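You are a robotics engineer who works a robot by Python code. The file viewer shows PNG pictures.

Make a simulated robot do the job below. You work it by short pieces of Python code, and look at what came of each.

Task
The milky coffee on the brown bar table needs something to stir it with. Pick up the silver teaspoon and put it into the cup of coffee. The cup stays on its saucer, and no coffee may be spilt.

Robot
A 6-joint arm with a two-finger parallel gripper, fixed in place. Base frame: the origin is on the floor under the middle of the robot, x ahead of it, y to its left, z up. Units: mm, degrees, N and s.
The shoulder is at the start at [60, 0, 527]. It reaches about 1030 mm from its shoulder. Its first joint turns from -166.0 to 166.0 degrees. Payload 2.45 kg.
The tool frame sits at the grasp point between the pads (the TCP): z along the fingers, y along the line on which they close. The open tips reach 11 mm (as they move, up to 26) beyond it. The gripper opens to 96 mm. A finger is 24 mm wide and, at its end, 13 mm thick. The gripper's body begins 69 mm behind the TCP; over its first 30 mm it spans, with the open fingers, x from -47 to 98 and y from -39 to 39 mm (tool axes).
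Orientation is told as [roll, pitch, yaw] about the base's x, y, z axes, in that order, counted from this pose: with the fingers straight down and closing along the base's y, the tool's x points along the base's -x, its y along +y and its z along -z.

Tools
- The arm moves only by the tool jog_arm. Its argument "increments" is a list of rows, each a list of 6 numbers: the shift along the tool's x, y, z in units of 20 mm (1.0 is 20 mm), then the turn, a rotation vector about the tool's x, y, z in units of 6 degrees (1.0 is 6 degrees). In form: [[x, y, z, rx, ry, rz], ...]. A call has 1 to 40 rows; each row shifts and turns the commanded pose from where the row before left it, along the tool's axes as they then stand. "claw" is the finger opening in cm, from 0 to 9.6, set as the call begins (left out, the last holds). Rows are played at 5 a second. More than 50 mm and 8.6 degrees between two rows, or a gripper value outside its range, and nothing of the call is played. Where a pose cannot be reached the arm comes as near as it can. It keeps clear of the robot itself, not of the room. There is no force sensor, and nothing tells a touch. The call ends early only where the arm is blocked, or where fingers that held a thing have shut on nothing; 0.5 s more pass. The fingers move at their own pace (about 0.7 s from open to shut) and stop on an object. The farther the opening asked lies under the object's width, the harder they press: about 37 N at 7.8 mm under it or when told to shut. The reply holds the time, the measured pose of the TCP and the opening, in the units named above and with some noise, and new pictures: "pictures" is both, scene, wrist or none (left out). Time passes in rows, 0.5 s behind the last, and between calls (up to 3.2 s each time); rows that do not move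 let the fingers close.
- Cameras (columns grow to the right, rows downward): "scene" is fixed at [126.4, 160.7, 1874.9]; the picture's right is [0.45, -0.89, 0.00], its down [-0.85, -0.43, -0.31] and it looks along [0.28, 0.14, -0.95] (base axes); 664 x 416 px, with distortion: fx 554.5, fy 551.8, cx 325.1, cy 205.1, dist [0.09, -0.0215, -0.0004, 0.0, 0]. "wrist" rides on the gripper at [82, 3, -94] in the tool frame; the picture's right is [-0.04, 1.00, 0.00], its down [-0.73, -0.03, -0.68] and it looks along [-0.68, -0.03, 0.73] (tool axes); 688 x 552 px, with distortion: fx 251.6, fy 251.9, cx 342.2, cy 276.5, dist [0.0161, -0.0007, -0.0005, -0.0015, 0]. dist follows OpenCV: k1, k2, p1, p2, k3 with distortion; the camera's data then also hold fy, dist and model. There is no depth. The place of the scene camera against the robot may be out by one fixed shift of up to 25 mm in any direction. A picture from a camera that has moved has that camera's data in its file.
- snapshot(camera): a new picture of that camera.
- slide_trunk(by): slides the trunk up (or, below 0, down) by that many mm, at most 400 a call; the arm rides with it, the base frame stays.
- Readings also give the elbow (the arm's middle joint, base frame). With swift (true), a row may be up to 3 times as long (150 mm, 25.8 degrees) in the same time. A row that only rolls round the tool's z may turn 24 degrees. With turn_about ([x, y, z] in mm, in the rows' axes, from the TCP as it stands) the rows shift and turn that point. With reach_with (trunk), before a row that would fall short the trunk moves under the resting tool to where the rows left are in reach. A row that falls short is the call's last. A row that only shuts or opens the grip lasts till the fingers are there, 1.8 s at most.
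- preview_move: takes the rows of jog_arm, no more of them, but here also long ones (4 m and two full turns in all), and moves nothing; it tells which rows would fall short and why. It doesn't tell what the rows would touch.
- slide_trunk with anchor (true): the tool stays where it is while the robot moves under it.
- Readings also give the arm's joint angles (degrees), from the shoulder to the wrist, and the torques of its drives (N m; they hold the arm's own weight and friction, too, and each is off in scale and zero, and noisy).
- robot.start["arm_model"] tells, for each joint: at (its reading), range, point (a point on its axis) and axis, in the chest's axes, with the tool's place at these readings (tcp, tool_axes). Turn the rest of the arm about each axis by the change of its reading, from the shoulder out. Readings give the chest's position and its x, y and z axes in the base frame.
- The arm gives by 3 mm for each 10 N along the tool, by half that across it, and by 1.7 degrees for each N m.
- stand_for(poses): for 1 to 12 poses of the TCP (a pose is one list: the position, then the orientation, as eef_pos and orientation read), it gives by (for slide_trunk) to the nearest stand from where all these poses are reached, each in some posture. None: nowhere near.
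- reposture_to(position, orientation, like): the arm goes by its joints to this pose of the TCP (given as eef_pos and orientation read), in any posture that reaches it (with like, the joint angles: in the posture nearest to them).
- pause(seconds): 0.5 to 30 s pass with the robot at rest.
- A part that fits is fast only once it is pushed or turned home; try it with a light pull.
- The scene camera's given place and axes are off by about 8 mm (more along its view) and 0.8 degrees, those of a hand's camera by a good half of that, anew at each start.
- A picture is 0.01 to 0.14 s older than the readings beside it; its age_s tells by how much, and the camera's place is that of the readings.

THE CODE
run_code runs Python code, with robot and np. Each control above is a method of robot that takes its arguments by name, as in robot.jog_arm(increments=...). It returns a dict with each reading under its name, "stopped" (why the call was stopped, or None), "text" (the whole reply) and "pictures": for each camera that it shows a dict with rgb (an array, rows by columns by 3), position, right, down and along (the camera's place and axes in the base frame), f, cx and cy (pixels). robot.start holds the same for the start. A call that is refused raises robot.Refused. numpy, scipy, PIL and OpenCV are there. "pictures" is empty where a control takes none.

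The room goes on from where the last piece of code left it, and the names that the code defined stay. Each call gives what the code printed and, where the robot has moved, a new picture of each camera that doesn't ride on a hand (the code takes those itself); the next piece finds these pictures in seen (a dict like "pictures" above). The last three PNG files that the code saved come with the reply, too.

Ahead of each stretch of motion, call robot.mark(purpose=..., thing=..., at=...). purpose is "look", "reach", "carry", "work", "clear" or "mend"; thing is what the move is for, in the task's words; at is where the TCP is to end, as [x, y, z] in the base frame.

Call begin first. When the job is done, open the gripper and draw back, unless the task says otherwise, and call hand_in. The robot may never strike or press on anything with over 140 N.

Request:
begin()

```text
The code runs in /workdir/runs/start0.
time: 0.0
eef_pos: [361.9, 53.3, 847.9]
orientation: [-0.1, -0.1, 0.1]
gripper_width: 96.0
joint angles: [-9.9, -13.4, 0.0, 89.9, 0.0, 103.5, 9.9]
joint torques: [-0.2, -6.36, 0.0, -10.08, 0.05, -0.02, -0.2]
elbow: [2.5, -10.1, 939.3]
trunk travel left (down, up): [-62.0, 88.0]
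chest position: [0.7, -0.1, 527.4]
chest axes: [[1.0, 0.0, 0.0], [0.0, 1.0, -0.0001], [0.0, 0.0001, 1.0]]
at 0 s; pictures: scene
```

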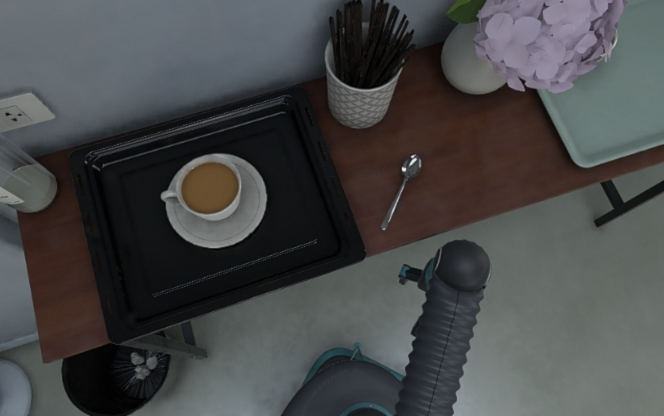

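```python
from PIL import Image
import cv2, json
for k,v in robot.start.items():
    if k!='pictures': print(k, v)
s=robot.snapshot(camera='scene'); w=robot.snapshot(camera='wrist')
S0=s['pictures']['scene']; W0=w['pictures']['wrist']
for p in (S0,W0):
    print({k:v for k,v in p.items() if k!='rgb'})
Image.fromarray(S0['rgb']).resize((1992,1248),Image.LANCZOS).save('s0.png')
Image.fromarray(W0['rgb']).resize((1376,1104),Image.LANCZOS).save('w0.png')
```

```text
stopped None
text time: 0.0
eef_pos: [361.9, 53.3, 847.9]
orientation: [-0.1, -0.1, 0.1]
gripper_width: 96.0
joint angles: [-9.9, -13.4, 0.0, 89.9, 0.0, 103.5, 9.9]
joint torques: [-0.2, -6.36, 0.0, -10.08, 0.05, -0.02, -0.2]
elbow: [2.5, -10.1, 939.3]
trunk travel left (down, up): [-62.0, 88.0]
chest position: [0.7, -0.1, 527.4]
chest axes: [[1.0, 0.0, 0.0], [0.0, 1.0, -0.0001], [0.0, 0.0001, 1.0]]
time 0.0
eef_pos [361.9, 53.3, 847.9]
orientation [-0.1, -0.1, 0.1]
gripper_width 96.0
joint angles [-9.9, -13.4, 0.0, 89.9, 0.0, 103.5, 9.9]
joint torques [-0.2, -6.36, 0.0, -10.08, 0.05, -0.02, -0.2]
elbow [2.5, -10.1, 939.3]
trunk travel left (down, up) [-62.0, 88.0]
chest position [0.7, -0.1, 527.4]
chest axes [[1.0, 0.0, 0.0], [0.0, 1.0, -0.0001], [0.0, 0.0001, 1.0]]
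arm_model {'at': [-9.92, -13.37, 0.0, 89.88, 0.0, 103.49, 9.92], 'range': [[-164.0, 164.0], [-84.0, 118.0], [0.0, 0.0], [2.0, 147.0], [-164.0, 164.0], [-115.0, 115.0], [-172.0, 172.0]], 'point': [[60.0, 0.0, -174.9], [60.0, -0.1, 0.1], [31.6, -5.0, 121.5], [3.6, -9.9, 414.1], [112.1, 9.0, 481.7], [362.2, 52.8, 542.6], [362.2, 52.8, 472.6]], 'axis': [[0.0, 0.0001, -1.0], [-0.1723, 0.985, 0.0001], [0.0, 0.0, 0.0], [-0.1723, 0.985, 0.0001], [0.9579, 0.1675, 0.2334], [-0.1723, 0.985, 0.0], [0.0, 0.0, -1.0]], 'slides': [False, False, False, False, False, False, False], 'tcp': [362.2, 52.8, 321.0], 'tool_axes': [[-1.0, -0.0001, 0.0], [-0.0001, 1.0, 0.0], [0.0, 0.0, -1.0]]}
{'position': array([ 126.4,  160.7, 1874.9]), 'right': array([ 0.4529, -0.8916,  0.    ]), 'down': array([-0.848 , -0.4308, -0.3089]), 'along': array([ 0.2754,  0.1399, -0.9511]), 'f': 554.5, 'cx': 325.1, 'cy': 205.1, 'fy': 551.8, 'dist': array([ 0.09  , -0.0215, -0.0004,  0.    ,  0.    ]), 'model': 'radial', 'age_s': 0.119}
{'position': array([279.3,  57.3, 943.7]), 'right': array([0.0412, 0.9992, 0.0012]), 'down': array([ 0.733 , -0.0311,  0.6795]), 'along': array([ 0.6789, -0.0272, -0.7337]), 'f': 251.6, 'cx': 342.2, 'cy': 276.5, 'fy': 251.9, 'dist': array([ 0.0161, -0.0007, -0.0005, -0.0015,  0.    ]), 'model': 'radial', 'age_s': 0.106}
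at 0 s; pictures: s0.png, w0.png
```

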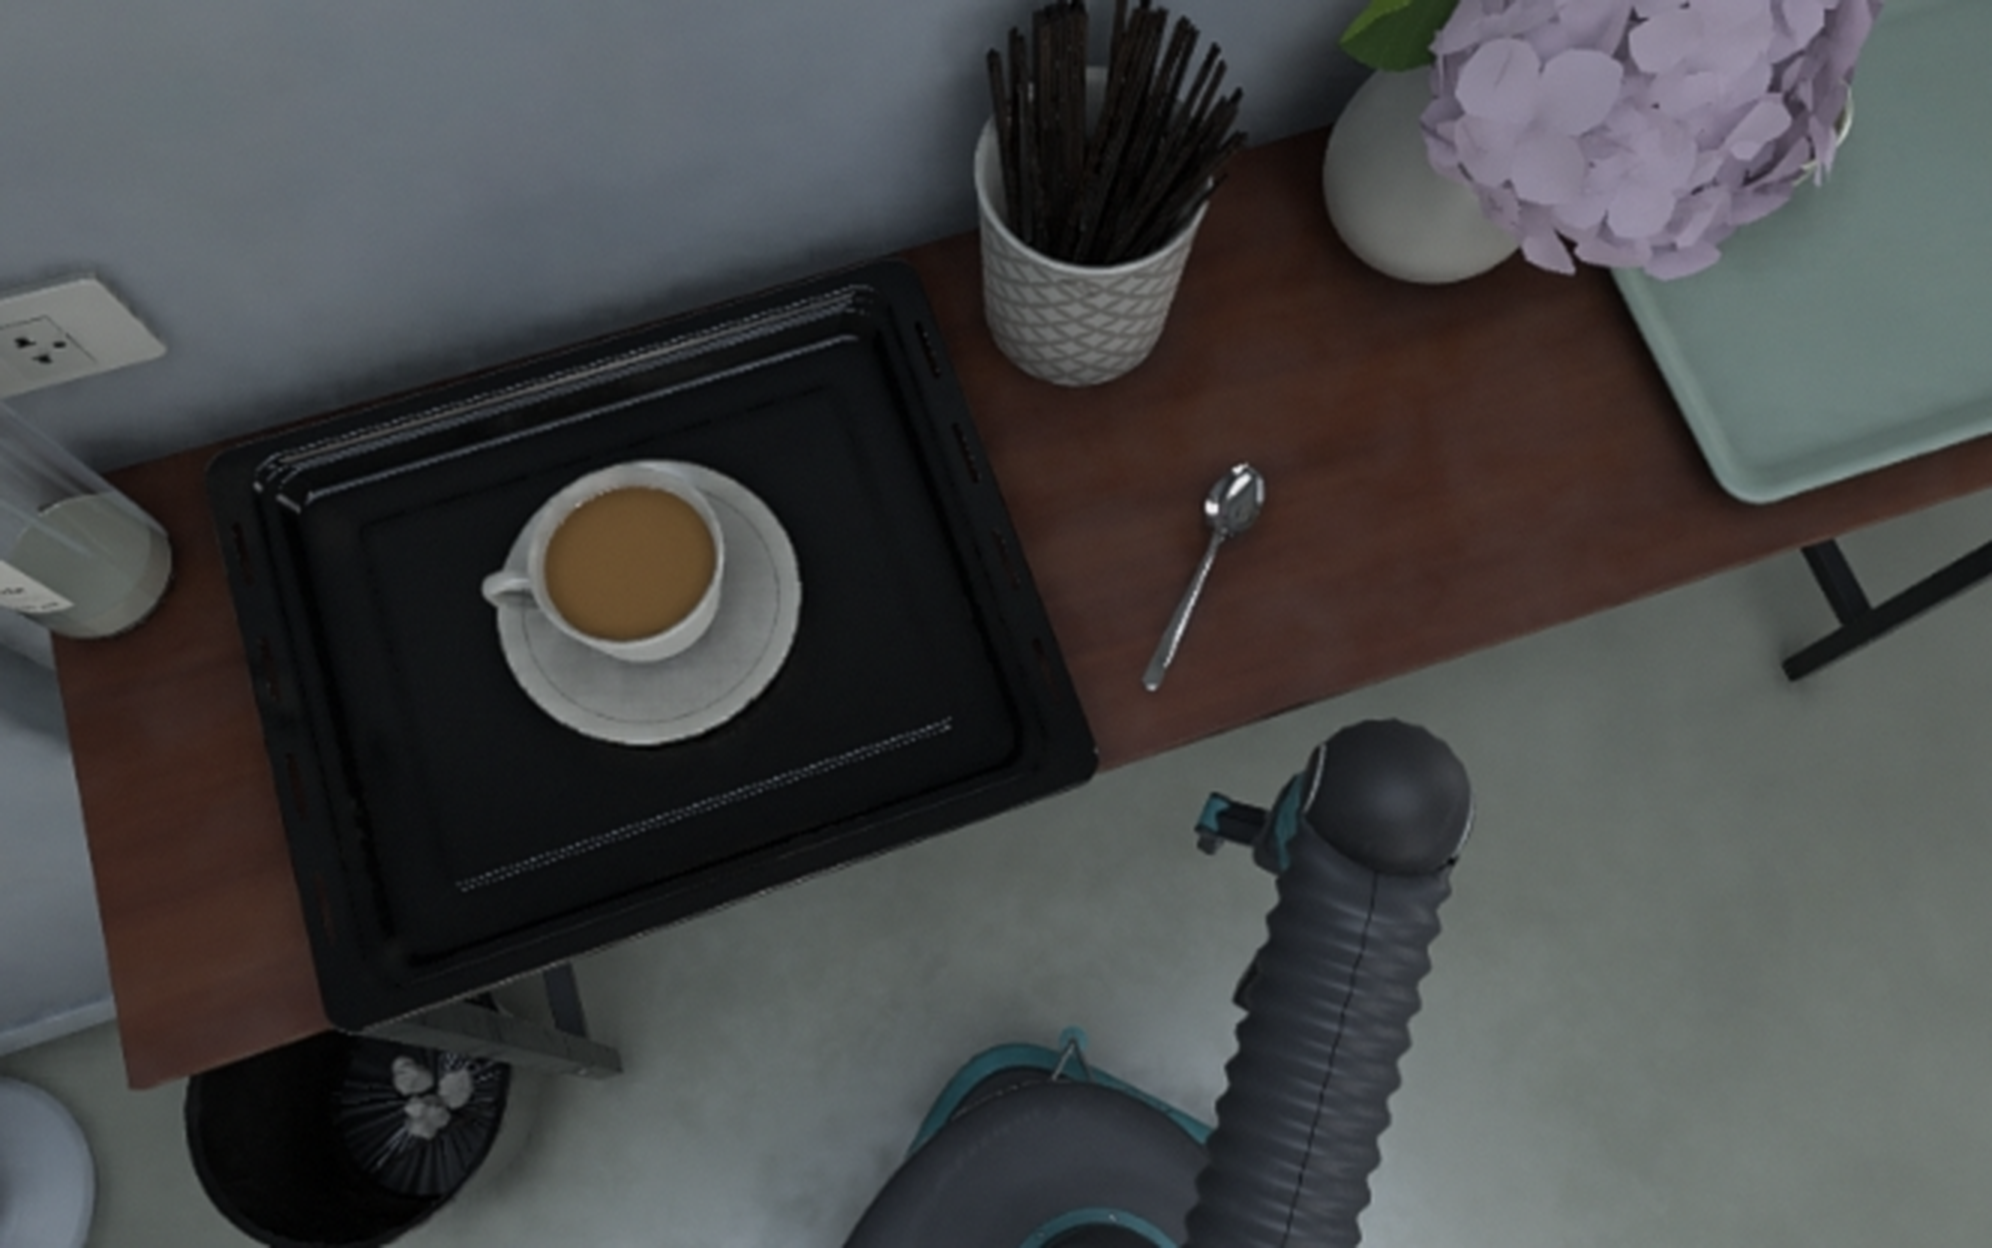

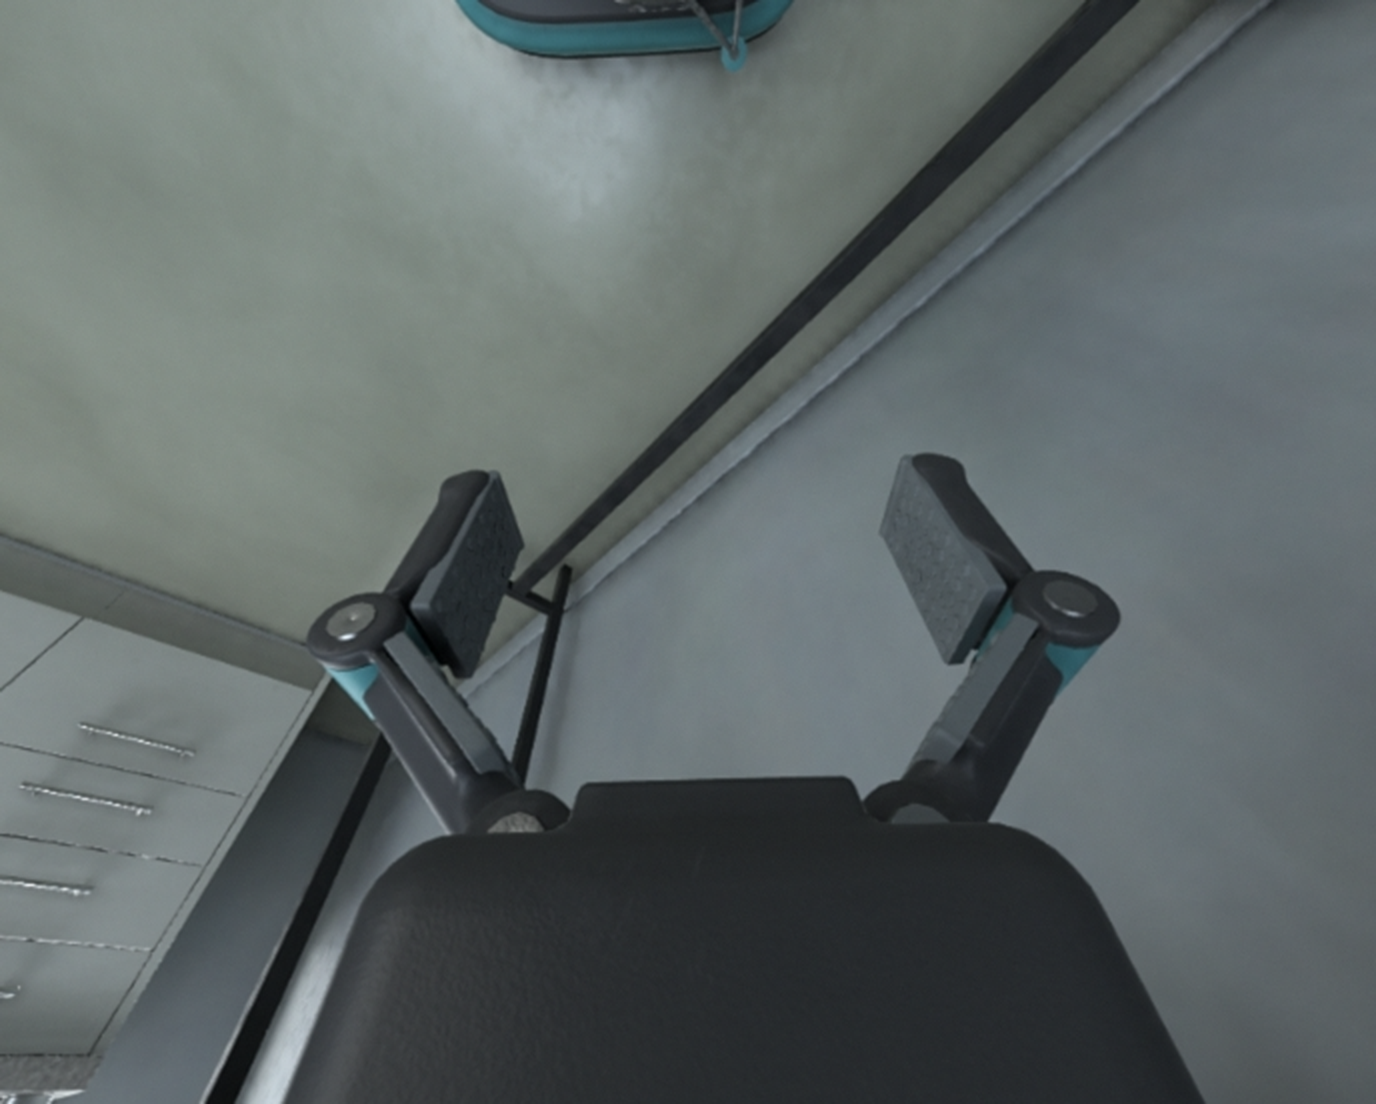

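```python
from scipy.spatial.transform import Rotation as Rot
def ray(p,u,v):
    K=np.array([[p['f'],0,p['cx']],[0,p['fy'],p['cy']],[0,0,1]])
    x,y=cv2.undistortPoints(np.array([[[u,v]]],float),K,np.array(p['dist'],float))[0,0]
    d=p['right']*x+p['down']*y+p['along']
    return np.array(p['position'],float),d/np.linalg.norm(d)
def atz(p,u,v,z):
    o,d=ray(p,u,v); return o+d*(z-o[2])/d[2]
def proj(p,P):
    P=np.atleast_2d(np.array(P,float))-p['position']
    c=np.stack([P@p['right'],P@p['down'],P@p['along']],1)
    K=np.array([[p['f'],0,p['cx']],[0,p['fy'],p['cy']],[0,0,1]])
    return cv2.projectPoints(c,np.zeros(3),np.zeros(3),K,np.array(p['dist'],float))[0][:,0]
np.set_printoptions(precision=1,suppress=True)
print('wall base', [atz(W0,u/2,v/2,0) for u,v in [(1215,5),(900,285),(600,560)]])
print('bar', [atz(W0,u/2,v/2,0) for u,v in [(1110,5),(520,590),(567,570)]])
print('scene feet', [atz(S0,u/3,v/3,0) for u,v in [(1790,678),(620,1070)]])
for z in (900,950,1000,1050,1100):
    print(z)
    for n,(u,v) in dict(back1=(110,472),back2=(1325,130),front0=(130,1088),front1=(1100,770),front2=(1990,490),sp_end=(1150,688),sp_tip=(1247,464),sau_l=(497,610),sau_r=(802,595)).items():
        print('  ',n,atz(S0,u/3,v/3,z))
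print(proj(S0,[[362,53,848],[362,53+55,848],[362,53,1070]])*3)
```

```text
wall base [array([245.2, 729.2,   0. ]), array([546.5, 416.1,   0. ]), array([1167.9, -196.7,    0. ])]
bar [array([237.8, 598.1,   0. ]), array([1271.2, -432.1,    0. ]), array([1200.4, -289. ,    0. ])]
scene feet [array([1025. , -432.1,    0. ]), array([ 34.1, 543.4,   0. ])]
900
   back1 [249.4 824.6 900. ]
   back2 [822.6 250.6 900. ]
   front0 [-47.3 594.4 900. ]
   front1 [355.4 193.5 900. ]
   front2 [ 762.7 -214.   900. ]
   sp_end [415.1 188.5 900. ]
   sp_tip [576.8 196.6 900. ]
   sau_l [279.1 566.8 900. ]
   sau_r [372.  405.6 900. ]
950
   back1 [243.1 790.6 950. ]
   back2 [786.9 246.  950. ]
   front0 [-38.4 572.2 950. ]
   front1 [343.6 191.8 950. ]
   front2 [ 730.1 -194.7  950. ]
   sp_end [400.3 187.  950. ]
   sp_tip [553.7 194.8 950. ]
   sau_l [271.2 546.  950. ]
   sau_r [359.4 393.  950. ]
1000
   back1 [ 236.8  756.5 1000. ]
   back2 [ 751.2  241.4 1000. ]
   front0 [ -29.5  549.9 1000. ]
   front1 [ 331.9  190.1 1000. ]
   front2 [ 697.5 -175.5 1000. ]
   sp_end [ 385.5  185.6 1000. ]
   sp_tip [ 530.6  192.9 1000. ]
   sau_l [ 263.4  525.1 1000. ]
   sau_r [ 346.8  380.5 1000. ]
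1050
   back1 [ 230.5  722.5 1050. ]
   back2 [ 715.5  236.7 1050. ]
   front0 [ -20.6  527.7 1050. ]
   front1 [ 320.1  188.4 1050. ]
   front2 [ 664.8 -156.3 1050. ]
   sp_end [ 370.7  184.2 1050. ]
   sp_tip [ 507.5  191.1 1050. ]
   sau_l [ 255.6  504.3 1050. ]
   sau_r [ 334.2  367.9 1050. ]
1100
   back1 [ 224.2  688.4 1100. ]
   back2 [ 679.8  232.1 1100. ]
   front0 [ -11.7  505.4 1100. ]
   front1 [ 308.4  186.7 1100. ]
   front2 [ 632.2 -137.1 1100. ]
   sp_end [ 355.9  182.8 1100. ]
   sp_tip [ 484.4  189.2 1100. ]
   sau_l [ 247.7  483.5 1100. ]
   sau_r [ 321.6  355.4 1100. ]
[[1305.7  880.9]
 [1223.4  840.3]
 [1391.6  809.9]]
at 0 s; pictures: none, as the robot has not moved
```

```python
from scipy.optimize import least_squares
AM=robot.start['arm_model']
R0=np.diag([-1.,1,-1])
def ori2R(o): return Rot.from_euler('xyz',o,degrees=True).as_matrix()@R0
def R2ori(R): return Rot.from_matrix(R@R0.T).as_euler('xyz',degrees=True)
def fk(q,chest=615.,pts=False):
    R=np.eye(3); t=np.zeros(3); out=[]
    for i in range(7):
        a=np.array(AM['axis'][i]); p=np.array(AM['point'][i])
        out.append(R@p+t+[0,0,chest])
        if np.linalg.norm(a)<.5: continue
        Ri=Rot.from_rotvec(a/np.linalg.norm(a)*np.radians(q[i]-AM['at'][i])).as_matrix()
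        t=t+R@(p-Ri@p); R=R@Ri
    P=R@np.array(AM['tcp'])+t+[0,0,chest]
    if pts: return P,R@R0,out
    return P,R@R0
idx=[0,1,3,4,5,6]
lo=np.array(AM['range'])[idx,0]; hi=np.array(AM['range'])[idx,1]
def ik(P,R,q0,chest=615.):
    def f(x):
        q=np.zeros(7); q[idx]=x
        p,r=fk(q,chest)
        return np.r_[p-P,Rot.from_matrix(r@R.T).as_rotvec()*300]
    r=least_squares(f,np.clip(np.array(q0,float)[idx],lo+.01,hi-.01),bounds=(lo,hi))
    q=np.zeros(7); q[idx]=r.x
    return q,np.linalg.norm(r.fun)
q0=np.array(robot.start['joint angles'])
for z in (1010,1050,1100):
  for tilt in (0,10,20,30,40,50):
    R=ori2R([0,-tilt,3]); q,e=ik(np.array([395,185,z]),R,q0)
    print(z,tilt,R[:,2].round(2),q,round(e,1))
ims=[robot.snapshot(camera='scene')['pictures']['scene']['rgb'].astype(float) for i in range(6)]
SA=np.mean(ims,0)
def crop(rgb,box,sc,name,gamma=1.0):
    a=(255*(np.clip(rgb,0,255)/255.)**gamma).astype(np.uint8)
    im=Image.fromarray(a).crop(box); im=im.resize((im.width*sc,im.height*sc),Image.BICUBIC); im.save(name)
crop(SA,(150,140,280,260),9,'cup.png',.8); crop(SA,(350,140,450,250),10,'spoon.png',.8)
```

```text
1010 0 [ 0.  0. -1.] [-28.9   1.6   0.   63.1   0.  115.   25.9] 2.1
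1010 10 [ 0.2  0.  -1. ] [-31.7  -3.4   0.   68.9  -5.  105.6  27. ] 0.0
1010 20 [ 0.3  0.  -0.9] [-34.9  -8.5   0.   75.7 -10.5  95.6  29.3] 0.0
1010 30 [ 0.5  0.  -0.9] [-38.6 -13.5   0.   82.8 -17.   85.7  33.1] 0.0
1010 40 [ 0.6  0.  -0.8] [-42.7 -18.    0.   90.  -25.   76.5  38.6] 0.0
1010 50 [ 0.8  0.  -0.6] [-46.8 -22.1   0.   97.3 -34.8  68.3  46.1] 0.0
1050 0 [ 0.  0. -1.] [-28.9   1.2   0.   59.8   0.  115.   25.9] 28.8
1050 10 [ 0.2  0.  -1. ] [-31.7   0.6   0.   57.4  -5.2 113.1  26.3] 0.0
1050 20 [ 0.3  0.  -0.9] [-34.9  -5.1   0.   65.4 -10.7 102.4  28. ] 0.0
1050 30 [ 0.5  0.  -0.9] [-38.6 -10.5   0.   73.4 -16.9  91.9  31.3] 0.0
1050 40 [ 0.6  0.  -0.8] [-42.7 -15.4   0.   81.4 -24.5  82.   36.1] 0.0
1050 50 [ 0.8  0.  -0.6] [-46.8 -19.9   0.   89.3 -33.7  73.   42.6] 0.0
1100 0 [ 0.  0. -1.] [-28.9   1.    0.   55.3   0.  115.   25.9] 62.4
1100 10 [ 0.2  0.  -1. ] [-31.6   1.7   0.   50.5  -5.5 115.   25.6] 27.8
1100 20 [ 0.3  0.  -0.9] [-34.9   1.2   0.   48.7 -11.3 112.5  26. ] 0.0
1100 30 [ 0.5  0.  -0.9] [-38.6  -5.4   0.   59.2 -17.2 100.5  28.6] 0.0
1100 40 [ 0.6  0.  -0.8] [-42.7 -11.2   0.   68.9 -24.2  89.4  32.7] 0.0
1100 50 [ 0.8  0.  -0.6] [-46.8 -16.2   0.   78.  -32.6  79.4  38.4] 0.0
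at 0 s; pictures: cup.png, spoon.png
```

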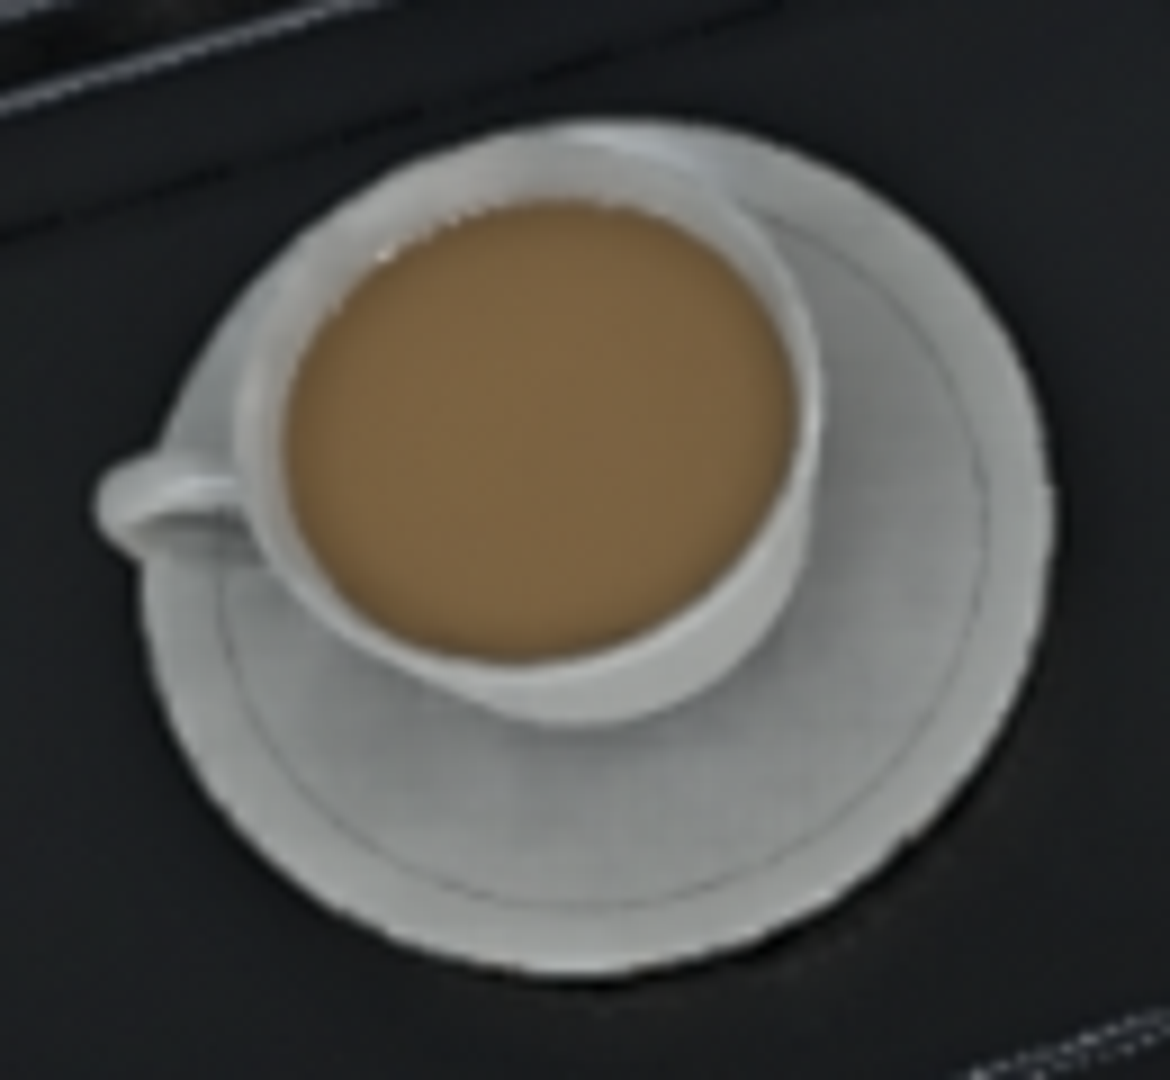

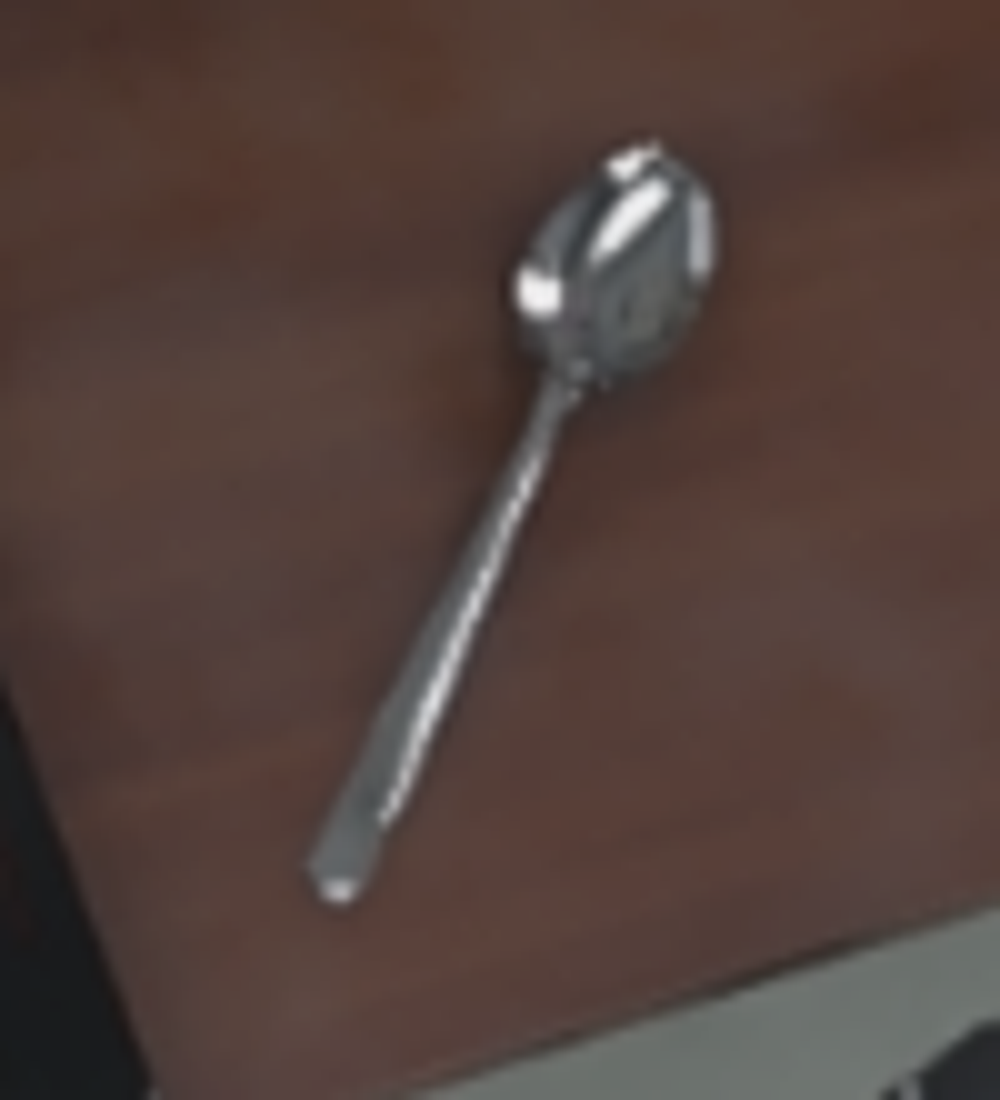

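```python
def fitcirc(P):
    P=np.array(P)[:,:2]; A=np.c_[2*P,np.ones(len(P))]; s=np.linalg.lstsq(A,(P**2).sum(1),rcond=None)[0]
    r=np.sqrt(s[2]+s[0]**2+s[1]**2); return s[:2],r,np.linalg.norm(P-s[:2],axis=1)-r
cpx=lambda L:[((u/9+150-.5),(v/9+140-.5)) for u,v in L]
rimS=cpx([(237,430),(825,400),(500,688),(580,128),(270,555),(370,652),(660,648),(780,525),(790,270),(700,170),(265,310)])
sauS=cpx([(140,570),(1055,510),(630,117),(590,978),(910,840),(270,850),(950,260),(200,360)])
for zt in (1000,1050):
    print('saucer',fitcirc([atz(S0,u,v,zt+20) for u,v in sauS]))
    for h in (60,70,80,90): print(h,fitcirc([atz(S0,u,v,zt+h) for u,v in rimS]))
zt=1030; C=np.array([300,440,zt+80.])
def spoonR(az,pitch,roll): return Rot.from_euler('ZYX',[az,pitch,roll],degrees=True).as_matrix()
for tilt in (5,15,30):
  G=ori2R([0,-tilt,0])
  for pitch in (45,55):
    for roll in (-45,-25,0,25,45):
      ok=[]
      for az in range(-180,180,20):
        Rs=spoonR(az,pitch,roll); R=Rs@G
        h=np.array([np.cos(np.radians(az)),np.sin(np.radians(az)),0])
        P=C-45*h-25*Rs[:,0]
        best=None
        for r7 in (-120,0,120):
            q,e=ik(P,R,[-60,0,0,60,0,80,r7])
            if e<1: best=q;break
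        if best is not None: ok.append((az,int(best[5]),int(best[6])))
      print(tilt,pitch,roll,ok)
```

```text
saucer (array([303.6, 448.5]), np.float64(81.43366514156422), array([ 0.4,  0.1,  0.5,  1. , -0. , -1.3, -0.6,  0.1]))
60 (array([310.6, 458.1]), np.float64(50.814693942390385), array([-0.7, -0.1,  1. ,  1.3, -0. ,  0.6,  0.3, -1.4, -0.7,  0.6, -0.9]))
70 (array([308.4, 454.5]), np.float64(50.191124253563146), array([-0.7, -0.1,  1. ,  1.3, -0. ,  0.6,  0.3, -1.4, -0.7,  0.6, -0.9]))
80 (array([306.1, 450.8]), np.float64(49.567554564736085), array([-0.7, -0.1,  1. ,  1.2, -0. ,  0.6,  0.3, -1.3, -0.7,  0.6, -0.9]))
90 (array([303.8, 447.2]), np.float64(48.94398487591187), array([-0.7, -0.1,  1. ,  1.2, -0. ,  0.6,  0.3, -1.3, -0.7,  0.6, -0.9]))
saucer (array([293.2, 431.7]), np.float64(76.67090545378974), array([ 0.4,  0.1,  0.4,  0.9, -0. , -1.2, -0.6,  0.1]))
60 (array([299.3, 439.9]), np.float64(47.69684549826086), array([-0.7, -0.1,  1. ,  1.2, -0. ,  0.6,  0.3, -1.3, -0.6,  0.6, -0.9]))
70 (array([297.1, 436.2]), np.float64(47.07327580943431), array([-0.7, -0.1,  1. ,  1.2, -0. ,  0.6,  0.3, -1.3, -0.6,  0.6, -0.9]))
80 (array([294.8, 432.6]), np.float64(46.449706120614216), array([-0.7, -0.1,  1. ,  1.2, -0. ,  0.6,  0.3, -1.3, -0.6,  0.5, -0.9]))
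90 (array([292.5, 428.9]), np.float64(45.82613643178307), array([-0.6, -0.1,  0.9,  1.1, -0. ,  0.5,  0.3, -1.2, -0.6,  0.5, -0.9]))
5 45 -45 [(-180, 62, -146), (-160, 70, -171), (-120, 103, 170), (120, 98, -83), (140, 80, -97), (160, 66, -119)]
5 45 -25 [(-180, 85, -133), (-160, 81, -154), (140, 110, -105), (160, 95, -116)]
5 45 0 [(-100, 103, 166)]
5 45 25 [(-80, 81, 157), (-60, 84, 136), (-40, 93, 118), (-20, 107, 106)]
5 45 45 [(-100, 86, -171), (-60, 63, 150), (-40, 65, 122), (-20, 78, 100), (0, -95, -94), (20, -114, -101)]
5 55 -45 [(-180, 54, -148), (-140, 73, 162), (-120, 90, 153), (120, 99, -88), (140, 80, -99), (160, 63, -118)]
5 55 -25 [(-180, 75, -131), (-160, 67, -154), (-120, 80, 162), (-100, 95, 151), (140, 106, -105), (160, 89, -114)]
5 55 0 [(-180, 107, -134), (-160, 90, -141), (-140, 79, -157), (-100, 78, 160), (-80, 88, 143), (-60, 104, 134)]
5 55 25 [(-140, 98, -151), (-120, 82, -160), (-80, 67, 157), (-60, 73, 134), (-40, 87, 116), (-20, 103, 106)]
5 55 45 [(-120, 92, -153), (-100, 75, -160), (-60, 54, 152), (-40, 61, 121), (-20, 77, 101), (0, -97, -90)]
15 45 -45 [(-180, 77, -151), (-160, 87, -169), (120, 98, -87), (140, 84, -104), (160, 76, -127)]
15 45 -25 [(-180, 102, -138), (160, 107, -122)]
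15 45 0 []
15 45 25 [(-60, 102, 141), (-40, 106, 124)]
15 45 45 [(-80, 88, 171), (-60, 78, 153), (-40, 75, 130), (-20, 82, 107), (0, -96, -90), (20, -113, -101)]
15 55 -45 [(-180, 68, -153), (-140, 89, 169), (120, 100, -93), (140, 84, -106), (160, 71, -128)]
15 55 -25 [(-180, 88, -138), (-160, 84, -157), (140, 113, -112), (160, 98, -121)]
15 55 0 []
15 55 25 [(-80, 84, 160), (-60, 87, 140), (-40, 96, 123), (-20, 111, 112)]
15 55 45 [(-100, 91, -168), (-60, 69, 157), (-40, 70, 131), (-20, 82, 109), (0, -98, -85)]
30 45 -45 [(-180, 107, -148), (100, 112, -77), (120, 100, -93), (140, 93, -113), (160, 94, -134)]
30 45 -25 []
30 45 0 []
30 45 25 []
30 45 45 [(-40, 95, 136), (-20, 92, 116), (0, -98, -83), (20, -110, -100)]
30 55 -45 [(-180, 94, -156), (120, 105, -99), (140, 94, -116), (160, 90, -136)]
30 55 -25 []
30 55 0 []
30 55 25 []
30 55 45 [(-60, 95, 158), (-40, 90, 139), (-20, 93, 119), (0, 103, 101)]
at 0 s; pictures: none, as the robot has not moved
```

```python
from scipy.interpolate import CubicSpline, PchipInterpolator
from scipy.spatial.transform import Slerp, RotationSpline
def cur(n=4):
    rs=[robot.snapshot(camera='wrist') for i in range(n)]
    return np.mean([r['eef_pos'] for r in rs],0), Rot.from_matrix([ori2R(r['orientation']) for r in rs]).mean().as_matrix()
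def path(wps,step=25.,rstep=6.,n=None):
    Ps=np.array([w[0] for w in wps],float); Rs=Rot.from_matrix([w[1] for w in wps])
    d=[max(np.linalg.norm(Ps[i+1]-Ps[i])/step,np.degrees((Rs[i].inv()*Rs[i+1]).magnitude())/rstep,1e-3) for i in range(len(wps)-1)]
    T=np.r_[0,np.cumsum(d)]
    if n is None: n=max(3,int(np.ceil(T[-1]*1.35)))
    u=np.linspace(0,1,n+1); s=(0.3*u+0.7*(3*u**2-2*u**3))*T[-1]; s=np.clip(s,0,T[-1])
    P=PchipInterpolator(T,Ps)(s)
    rv=PchipInterpolator(T,(Rs[0].inv()*Rs).as_rotvec())(s)
    return list(zip(P,(Rs[0]*Rot.from_rotvec(rv)).as_matrix()))
def rows(ps):
    out=[]
    for (p,R),(p2,R2) in zip(ps[:-1],ps[1:]):
        out.append([float(x) for x in np.r_[R.T@(p2-p)/20,np.degrees(Rot.from_matrix(R.T@R2).as_rotvec())/6]])
    return out
print(w['text'])
P,R=cur(); print(P,R2ori(R))
ps=path([(P,R),(np.array([345,42,915.]),ori2R([0,-8,1])),(np.array([345,55,1040.]),ori2R([0,-26,3]))],step=30)
print(len(ps),robot.preview_move(increments=rows(ps))['text'])
```

```text
taken
Traceback (most recent call last):
  File "code5", line 22, in <module>
    P,R=cur(); print(P,R2ori(R))
        ~~~^^
  File "code5", line 6, in cur
    return np.mean([r['eef_pos'] for r in rs],0), Rot.from_matrix([ori2R(r['orientation']) for r in rs]).mean().as_matrix()
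                    ~^^^^^^^^^^^
KeyError: 'eef_pos'
at 0 s; pictures: none, as the robot has not moved
```

```python
P,R=np.array([362.1,53.0,848.1]),R0.copy()
ps=path([(P,R),(np.array([345,42,915.]),ori2R([0,-8,1])),(np.array([345,55,1040.]),ori2R([0,-28,3]))],step=30)
print(len(ps),robot.preview_move(increments=rows(ps)))
q=q0
for p,r in ps:
    q,e=ik(p,r,q,527.4); print(p,q,round(e,1))
```

```text
10 {'stopped': None, 'text': 'every row is in reach', 'every row is in reach': '', 'pictures': {}}
[362.1  53.  848.1] [-10.  -13.4   0.   89.9   0.  103.4  10. ] 0.0
[358.3  50.3 858.7] [ -9.7 -14.    0.   88.8  -0.2 104.1   9.5] 0.0
[352.   46.2 876.9] [ -9.4 -14.9   0.   86.7  -0.5 105.1   8.8] 0.0
[346.2  42.7 900.6] [ -9.2 -15.7   0.   83.5  -0.9 106.2   8.1] 0.0
[345.   42.1 927.9] [ -9.5 -15.8   0.   79.2  -1.5 106.9   7.7] 0.0
[345.   42.9 956.6] [-10.1 -15.5   0.   74.4  -2.1 107.3   7.6] 0.0
[345.   45.  984.5] [-11.2 -15.2   0.   69.7  -3.  107.3   7.7] 0.0
[ 345.    48.4 1009.3] [-12.6 -14.7   0.   65.5  -4.  107.    8.2] 0.0
[ 345.    52.2 1028.6] [-14.2 -14.3   0.   62.1  -5.1 106.6   8.8] 0.0
[ 345.   55. 1040.] [-15.3 -14.    0.   60.1  -6.  106.3   9.2] 0.0
at 0 s; pictures: scene
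```

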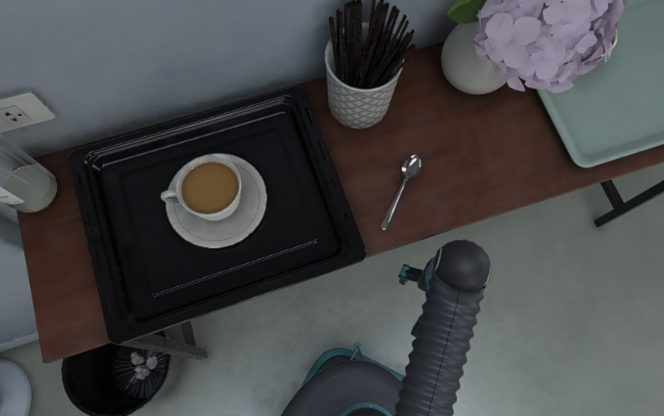

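```python
robot.mark(purpose='reach',thing='silver teaspoon',at=[345,55,1128])
r=robot.jog_arm(increments=rows(ps),claw=3.6,pictures='both'); print(r['text']); r1=r
up=r['trunk travel left (down, up)'][1]
r=robot.slide_trunk(by=up); print(r['text']); r2=r
W2=robot.snapshot(camera='wrist')['pictures']['wrist']; S2=robot.snapshot(camera='scene')['pictures']['scene']
crop(W2['rgb'],(0,0,688,552),2,'w2.png',.8); crop(r1['pictures']['wrist']['rgb'],(0,0,688,552),2,'w1.png',.8)
```

```text
time: 2.2
eef_pos: [342.5, 55.6, 1039.5]
orientation: [0.3, -27.8, 3.0]
gripper_width: 35.8
joint angles: [-15.0, -14.0, 0.0, 60.0, -5.5, 106.6, 8.9]
joint torques: [-0.26, -3.65, -0.1, -6.96, 0.03, -0.83, -0.23]
elbow: [1.8, -17.6, 937.9]
joints allow a turn about the tool's z of: [160.0, -180.0]
trunk travel left (down, up): [-62.0, 88.0]
chest position: [0.7, -0.1, 527.4]
chest axes: [[1.0, 0.0, 0.0], [0.0, 1.0, -0.0001], [0.0, 0.0001, 1.0]]
time: 3.9
eef_pos: [343.7, 53.7, 1126.7]
orientation: [0.3, -27.7, 3.0]
gripper_width: 35.8
joint angles: [-14.9, -14.1, 0.0, 60.4, -5.5, 106.3, 8.9]
joint torques: [-0.08, -3.1, -0.15, -7.67, 0.0, -0.65, -0.21]
elbow: [-2.2, -17.1, 1030.1]
trunk travel left (down, up): [-150.0, 0.0]
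chest position: [-0.6, 0.5, 615.8]
chest axes: [[1.0, 0.0, 0.0], [0.0, 1.0, -0.0001], [0.0, 0.0001, 1.0]]
at 4 s; pictures: scene, w2.png, w1.png
```

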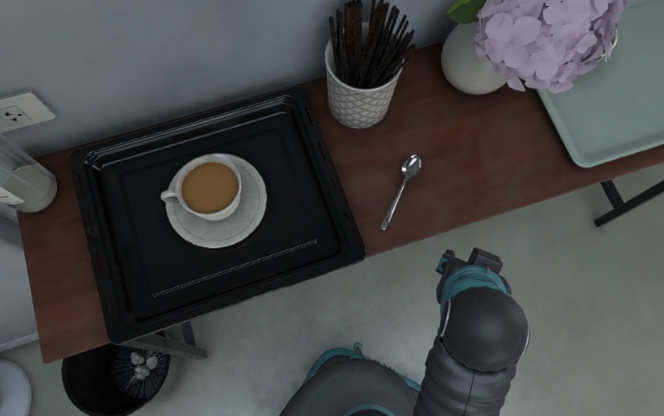

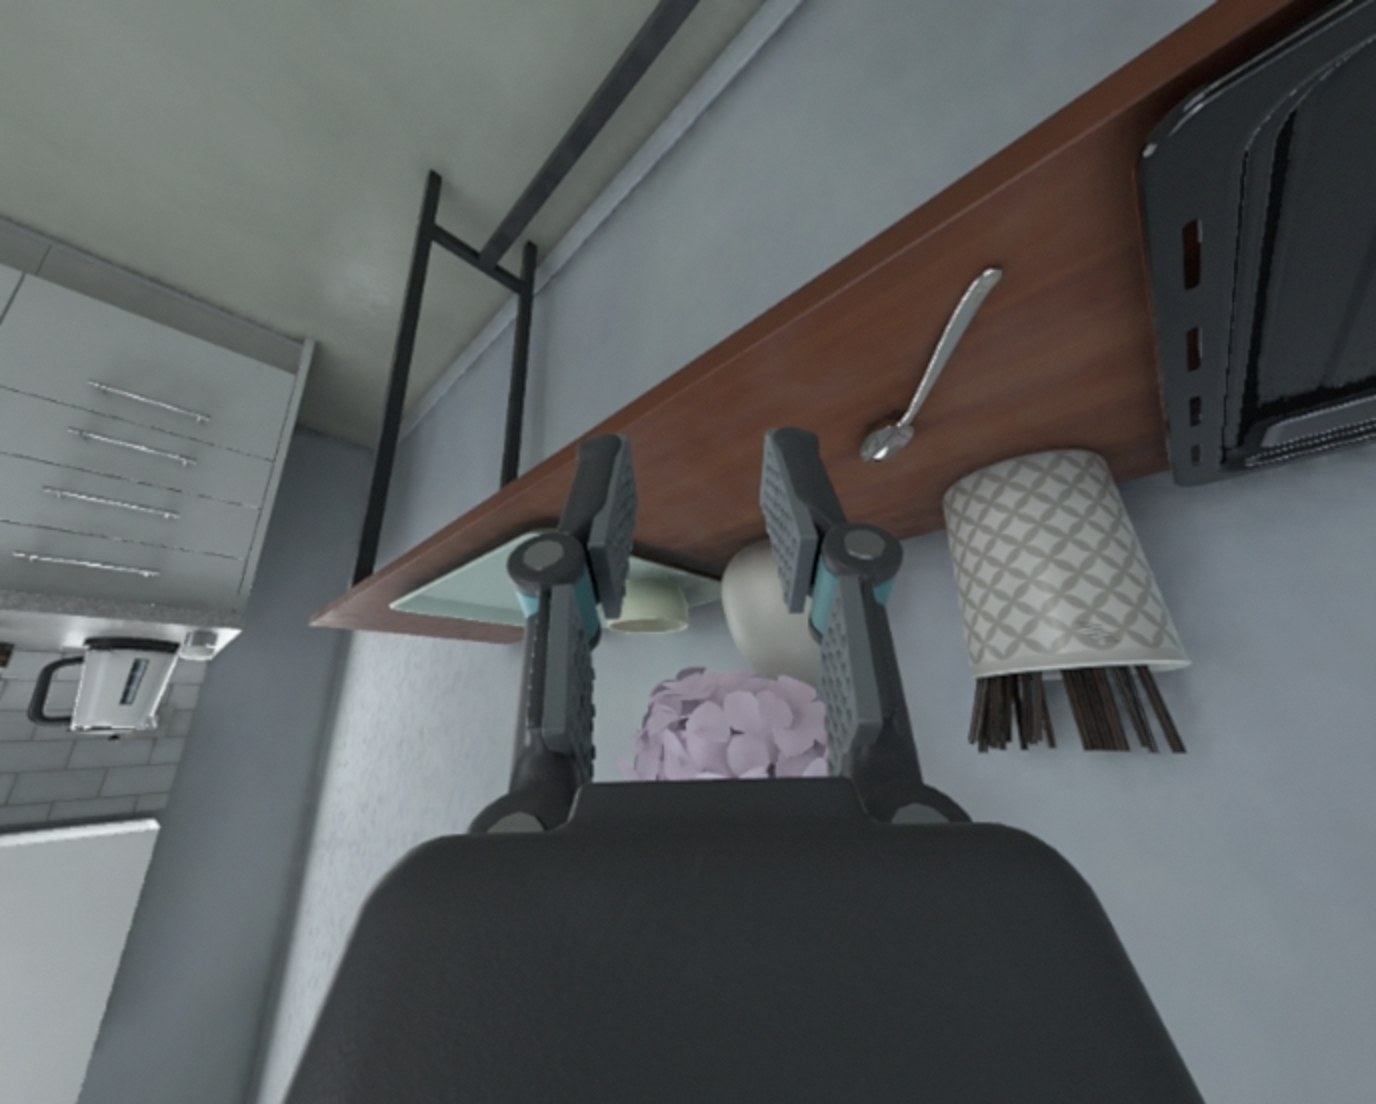

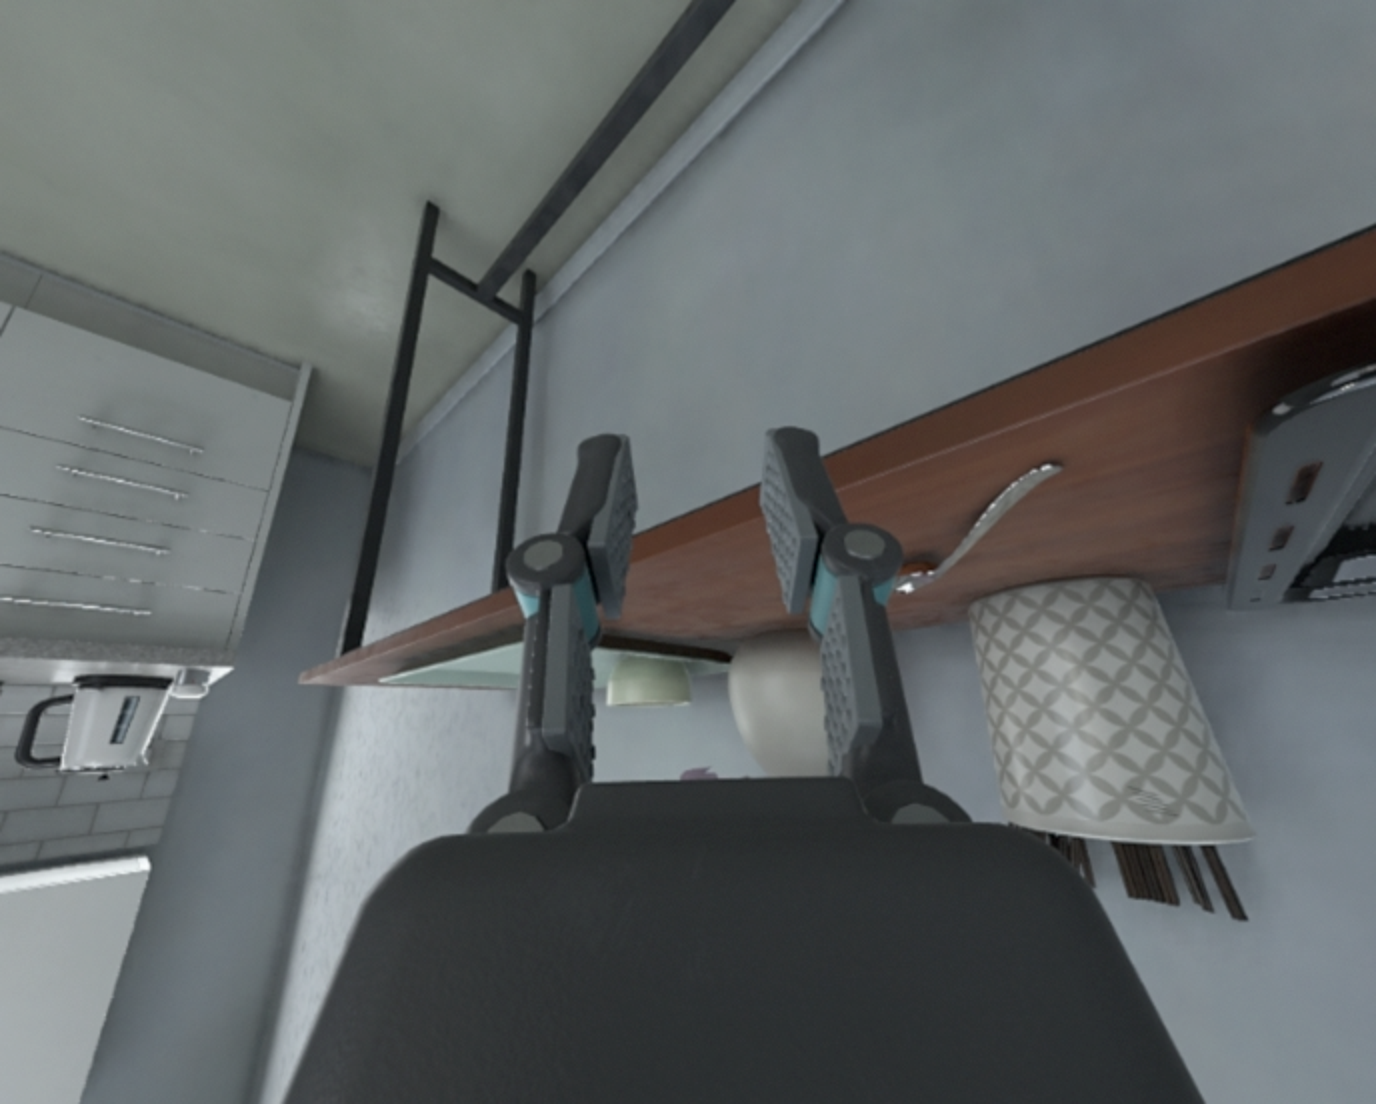

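```python
W1=r1['pictures']['wrist']
def tri(obs):
    A=np.zeros((3,3)); b=np.zeros(3); L=[]
    for p,u,v in obs:
        o,d=ray(p,u,v); M=np.eye(3)-np.outer(d,d); A+=M; b+=M@o; L.append((M,o))
    X=np.linalg.solve(A,b); return X,np.array([np.linalg.norm(M@(X-o)) for M,o in L])
def avgpic(cam,n=6):
    L=[robot.snapshot(camera=cam)['pictures'][cam] for i in range(n)]
    p=dict(L[0])
    for k in ('position','right','down','along','rgb'): p[k]=np.mean([np.array(l[k],float) for l in L],0)
    print('pos sd',np.std([l['position'] for l in L],0))
    return p
W2=avgpic('wrist')
h=lambda u,v:(u/2-.5,v/2-.5)
t3=lambda u,v:(u/3-.5,v/3-.5)
for n,a,b,c in [('end',(1058,466),(997,270),(1150,690)),('tip',(897,590),(868,460),(1247,464)),('slot',(1303,482),(1192,254),(1045,665)),('slot2',(1279,537),(1194,349),(1005,555)),('corner',(299,682),(310,624),None)]:
    print(n,tri([(W1,*h(*a)),(W2,*h(*b))]))
    if c: print('   ',tri([(W1,*h(*a)),(W2,*h(*b)),(S0,*t3(*c))]))
crop(W1['rgb'],(435,215,545,310),10,'a.png',.8); crop(W2['rgb'],(415,120,525,245),9,'b.png',.8)
```

```text
pos sd [0. 0. 0.]
end (array([ 377.1,  181.7, 1003.6]), array([0.7, 0.7]))
    (array([383.7, 186.6, 999. ]), array([1.7, 1.9, 1.5]))
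tip (array([ 511.7,  180.7, 1010.2]), array([2.3, 2.3]))
    (array([ 530.7,  191. , 1002.2]), array([2.8, 4.8, 3. ]))
slot (array([ 355.6,  231.4, 1021.8]), array([0.5, 0.5]))
    (array([ 364.6,  242.2, 1015.8]), array([2.5, 3. , 2.6]))
slot2 (array([ 402.2,  278.7, 1021.1]), array([0.4, 0.4]))
    (array([ 411.9,  289.9, 1016.1]), array([2.1, 2.5, 2.1]))
corner (array([1032.9, -518.5,  998.2]), array([0.8, 0.8]))
at 4 s; pictures: a.png, b.png
```

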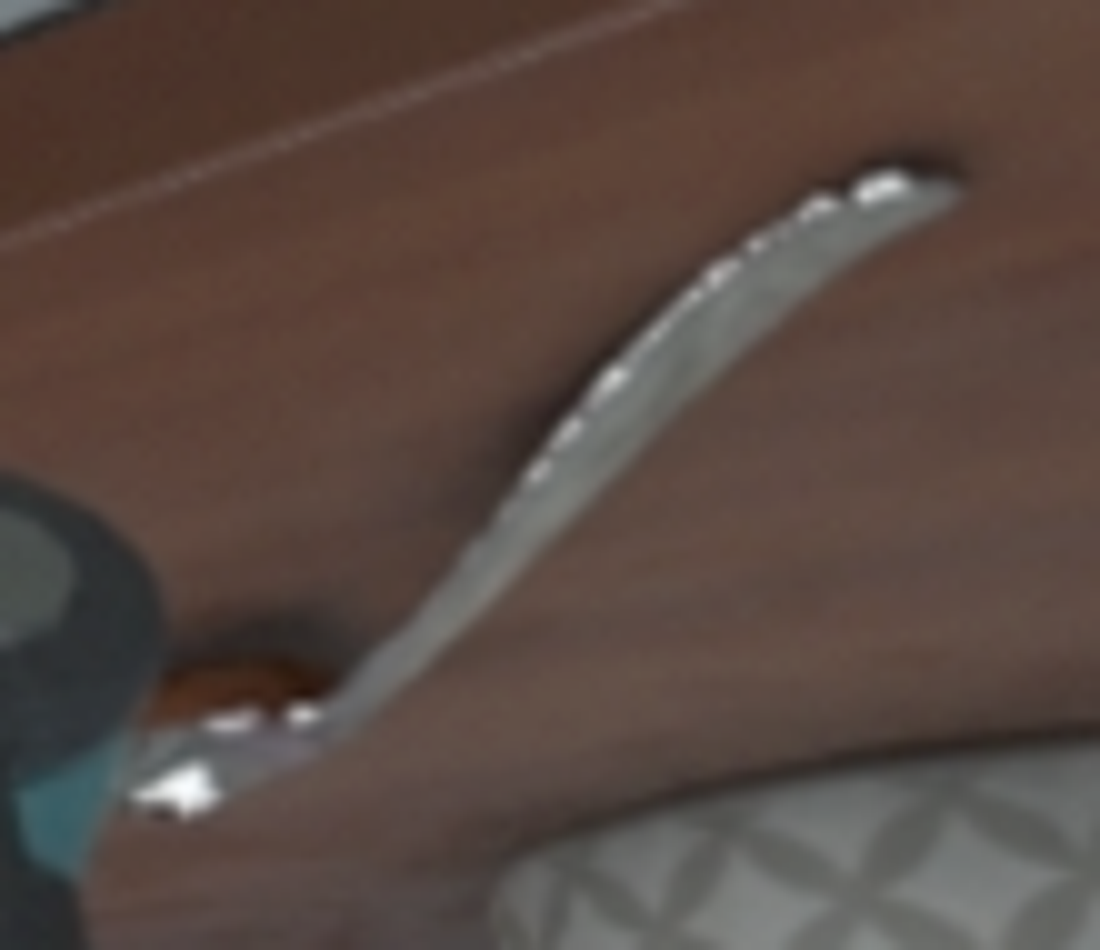

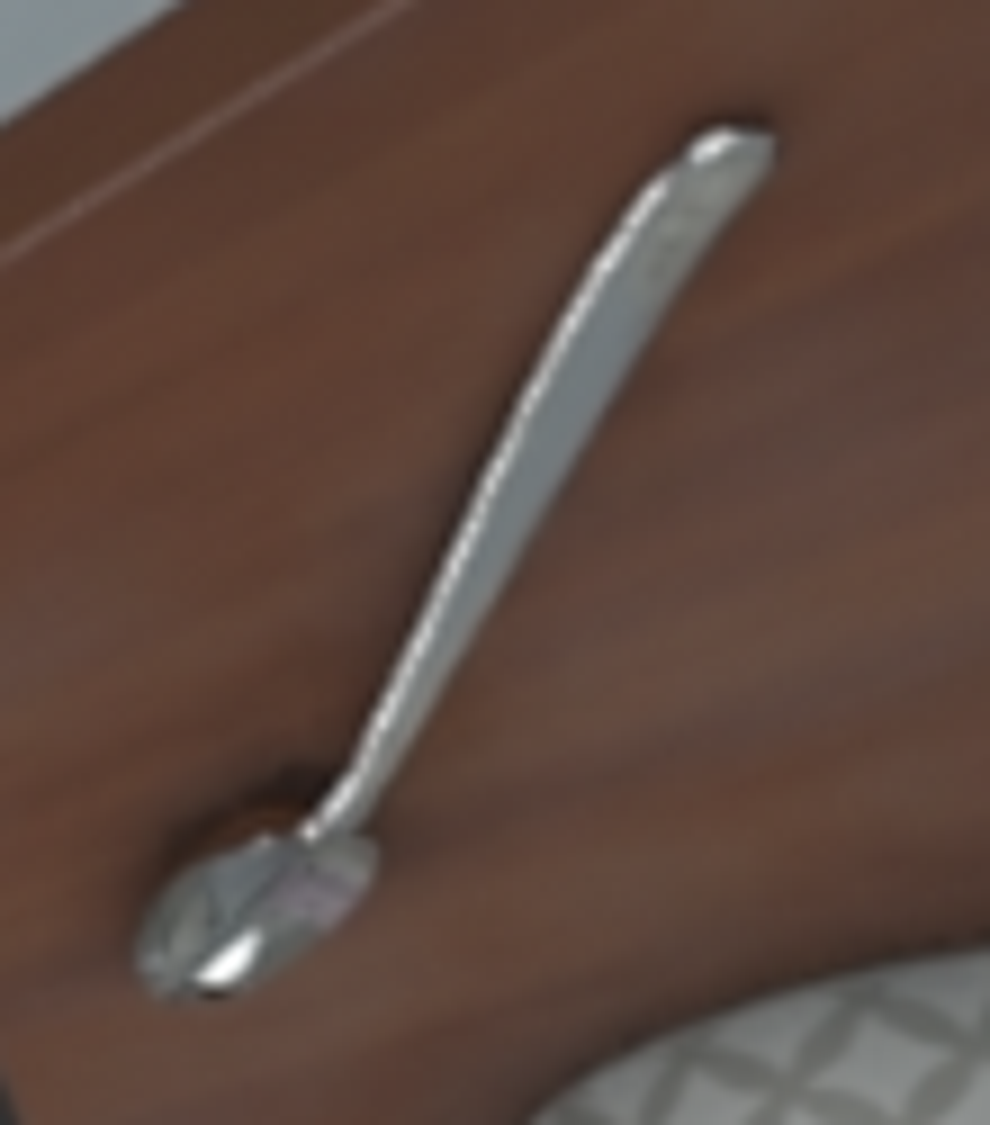

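```python
crop(W0['rgb'],(140,215,280,355),7,'a.png',.6); crop(W0['rgb'],(430,210,570,350),7,'b.png',.6); crop(W2['rgb'],(245,200,465,325),7,'c.png',.6)
def camtool(p,r):
    R=ori2R(r['orientation']); P=np.array(r['eef_pos'])
    q=dict(p); q['position']=R.T@(p['position']-P)
    for k in ('right','down','along'): q[k]=R.T@p[k]
    return q
np.set_printoptions(precision=3,suppress=True)
for p,r in ((W0,robot.start),(W1,r1),(W2,r2)):
    q=camtool(p,r); print([q[k] for k in ('position','right','down','along')])
WT=camtool(W1,r1)
print(proj(WT,[[12,-48,11],[-12,-48,11],[12,48,11],[-12,48,11]]))
print(proj(WT,[[12,-18,25],[-12,-18,25],[12,18,25],[-12,18,25]]))
```

```text
[array([ 82.426,   3.977, -95.951]), array([-0.043,  0.999, -0.003]), array([-0.734, -0.034, -0.678]), array([-0.678, -0.027,  0.735])]
[array([ 80.286,   2.312, -94.208]), array([-0.04 ,  0.999,  0.   ]), array([-0.733, -0.029, -0.68 ]), array([-0.679, -0.027,  0.733])]
[array([ 80.721,   3.944, -94.653]), array([-0.038,  0.999,  0.001]), array([-0.732, -0.028, -0.681]), array([-0.681, -0.026,  0.732])]
[[246.008 235.978]
 [258.956 272.164]
 [441.899 229.378]
 [431.845 266.966]]
[[309.244 219.401]
 [314.462 255.06 ]
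 [376.95  217.024]
 [374.77  253.155]]
at 4 s; pictures: a.png, b.png, c.png
```

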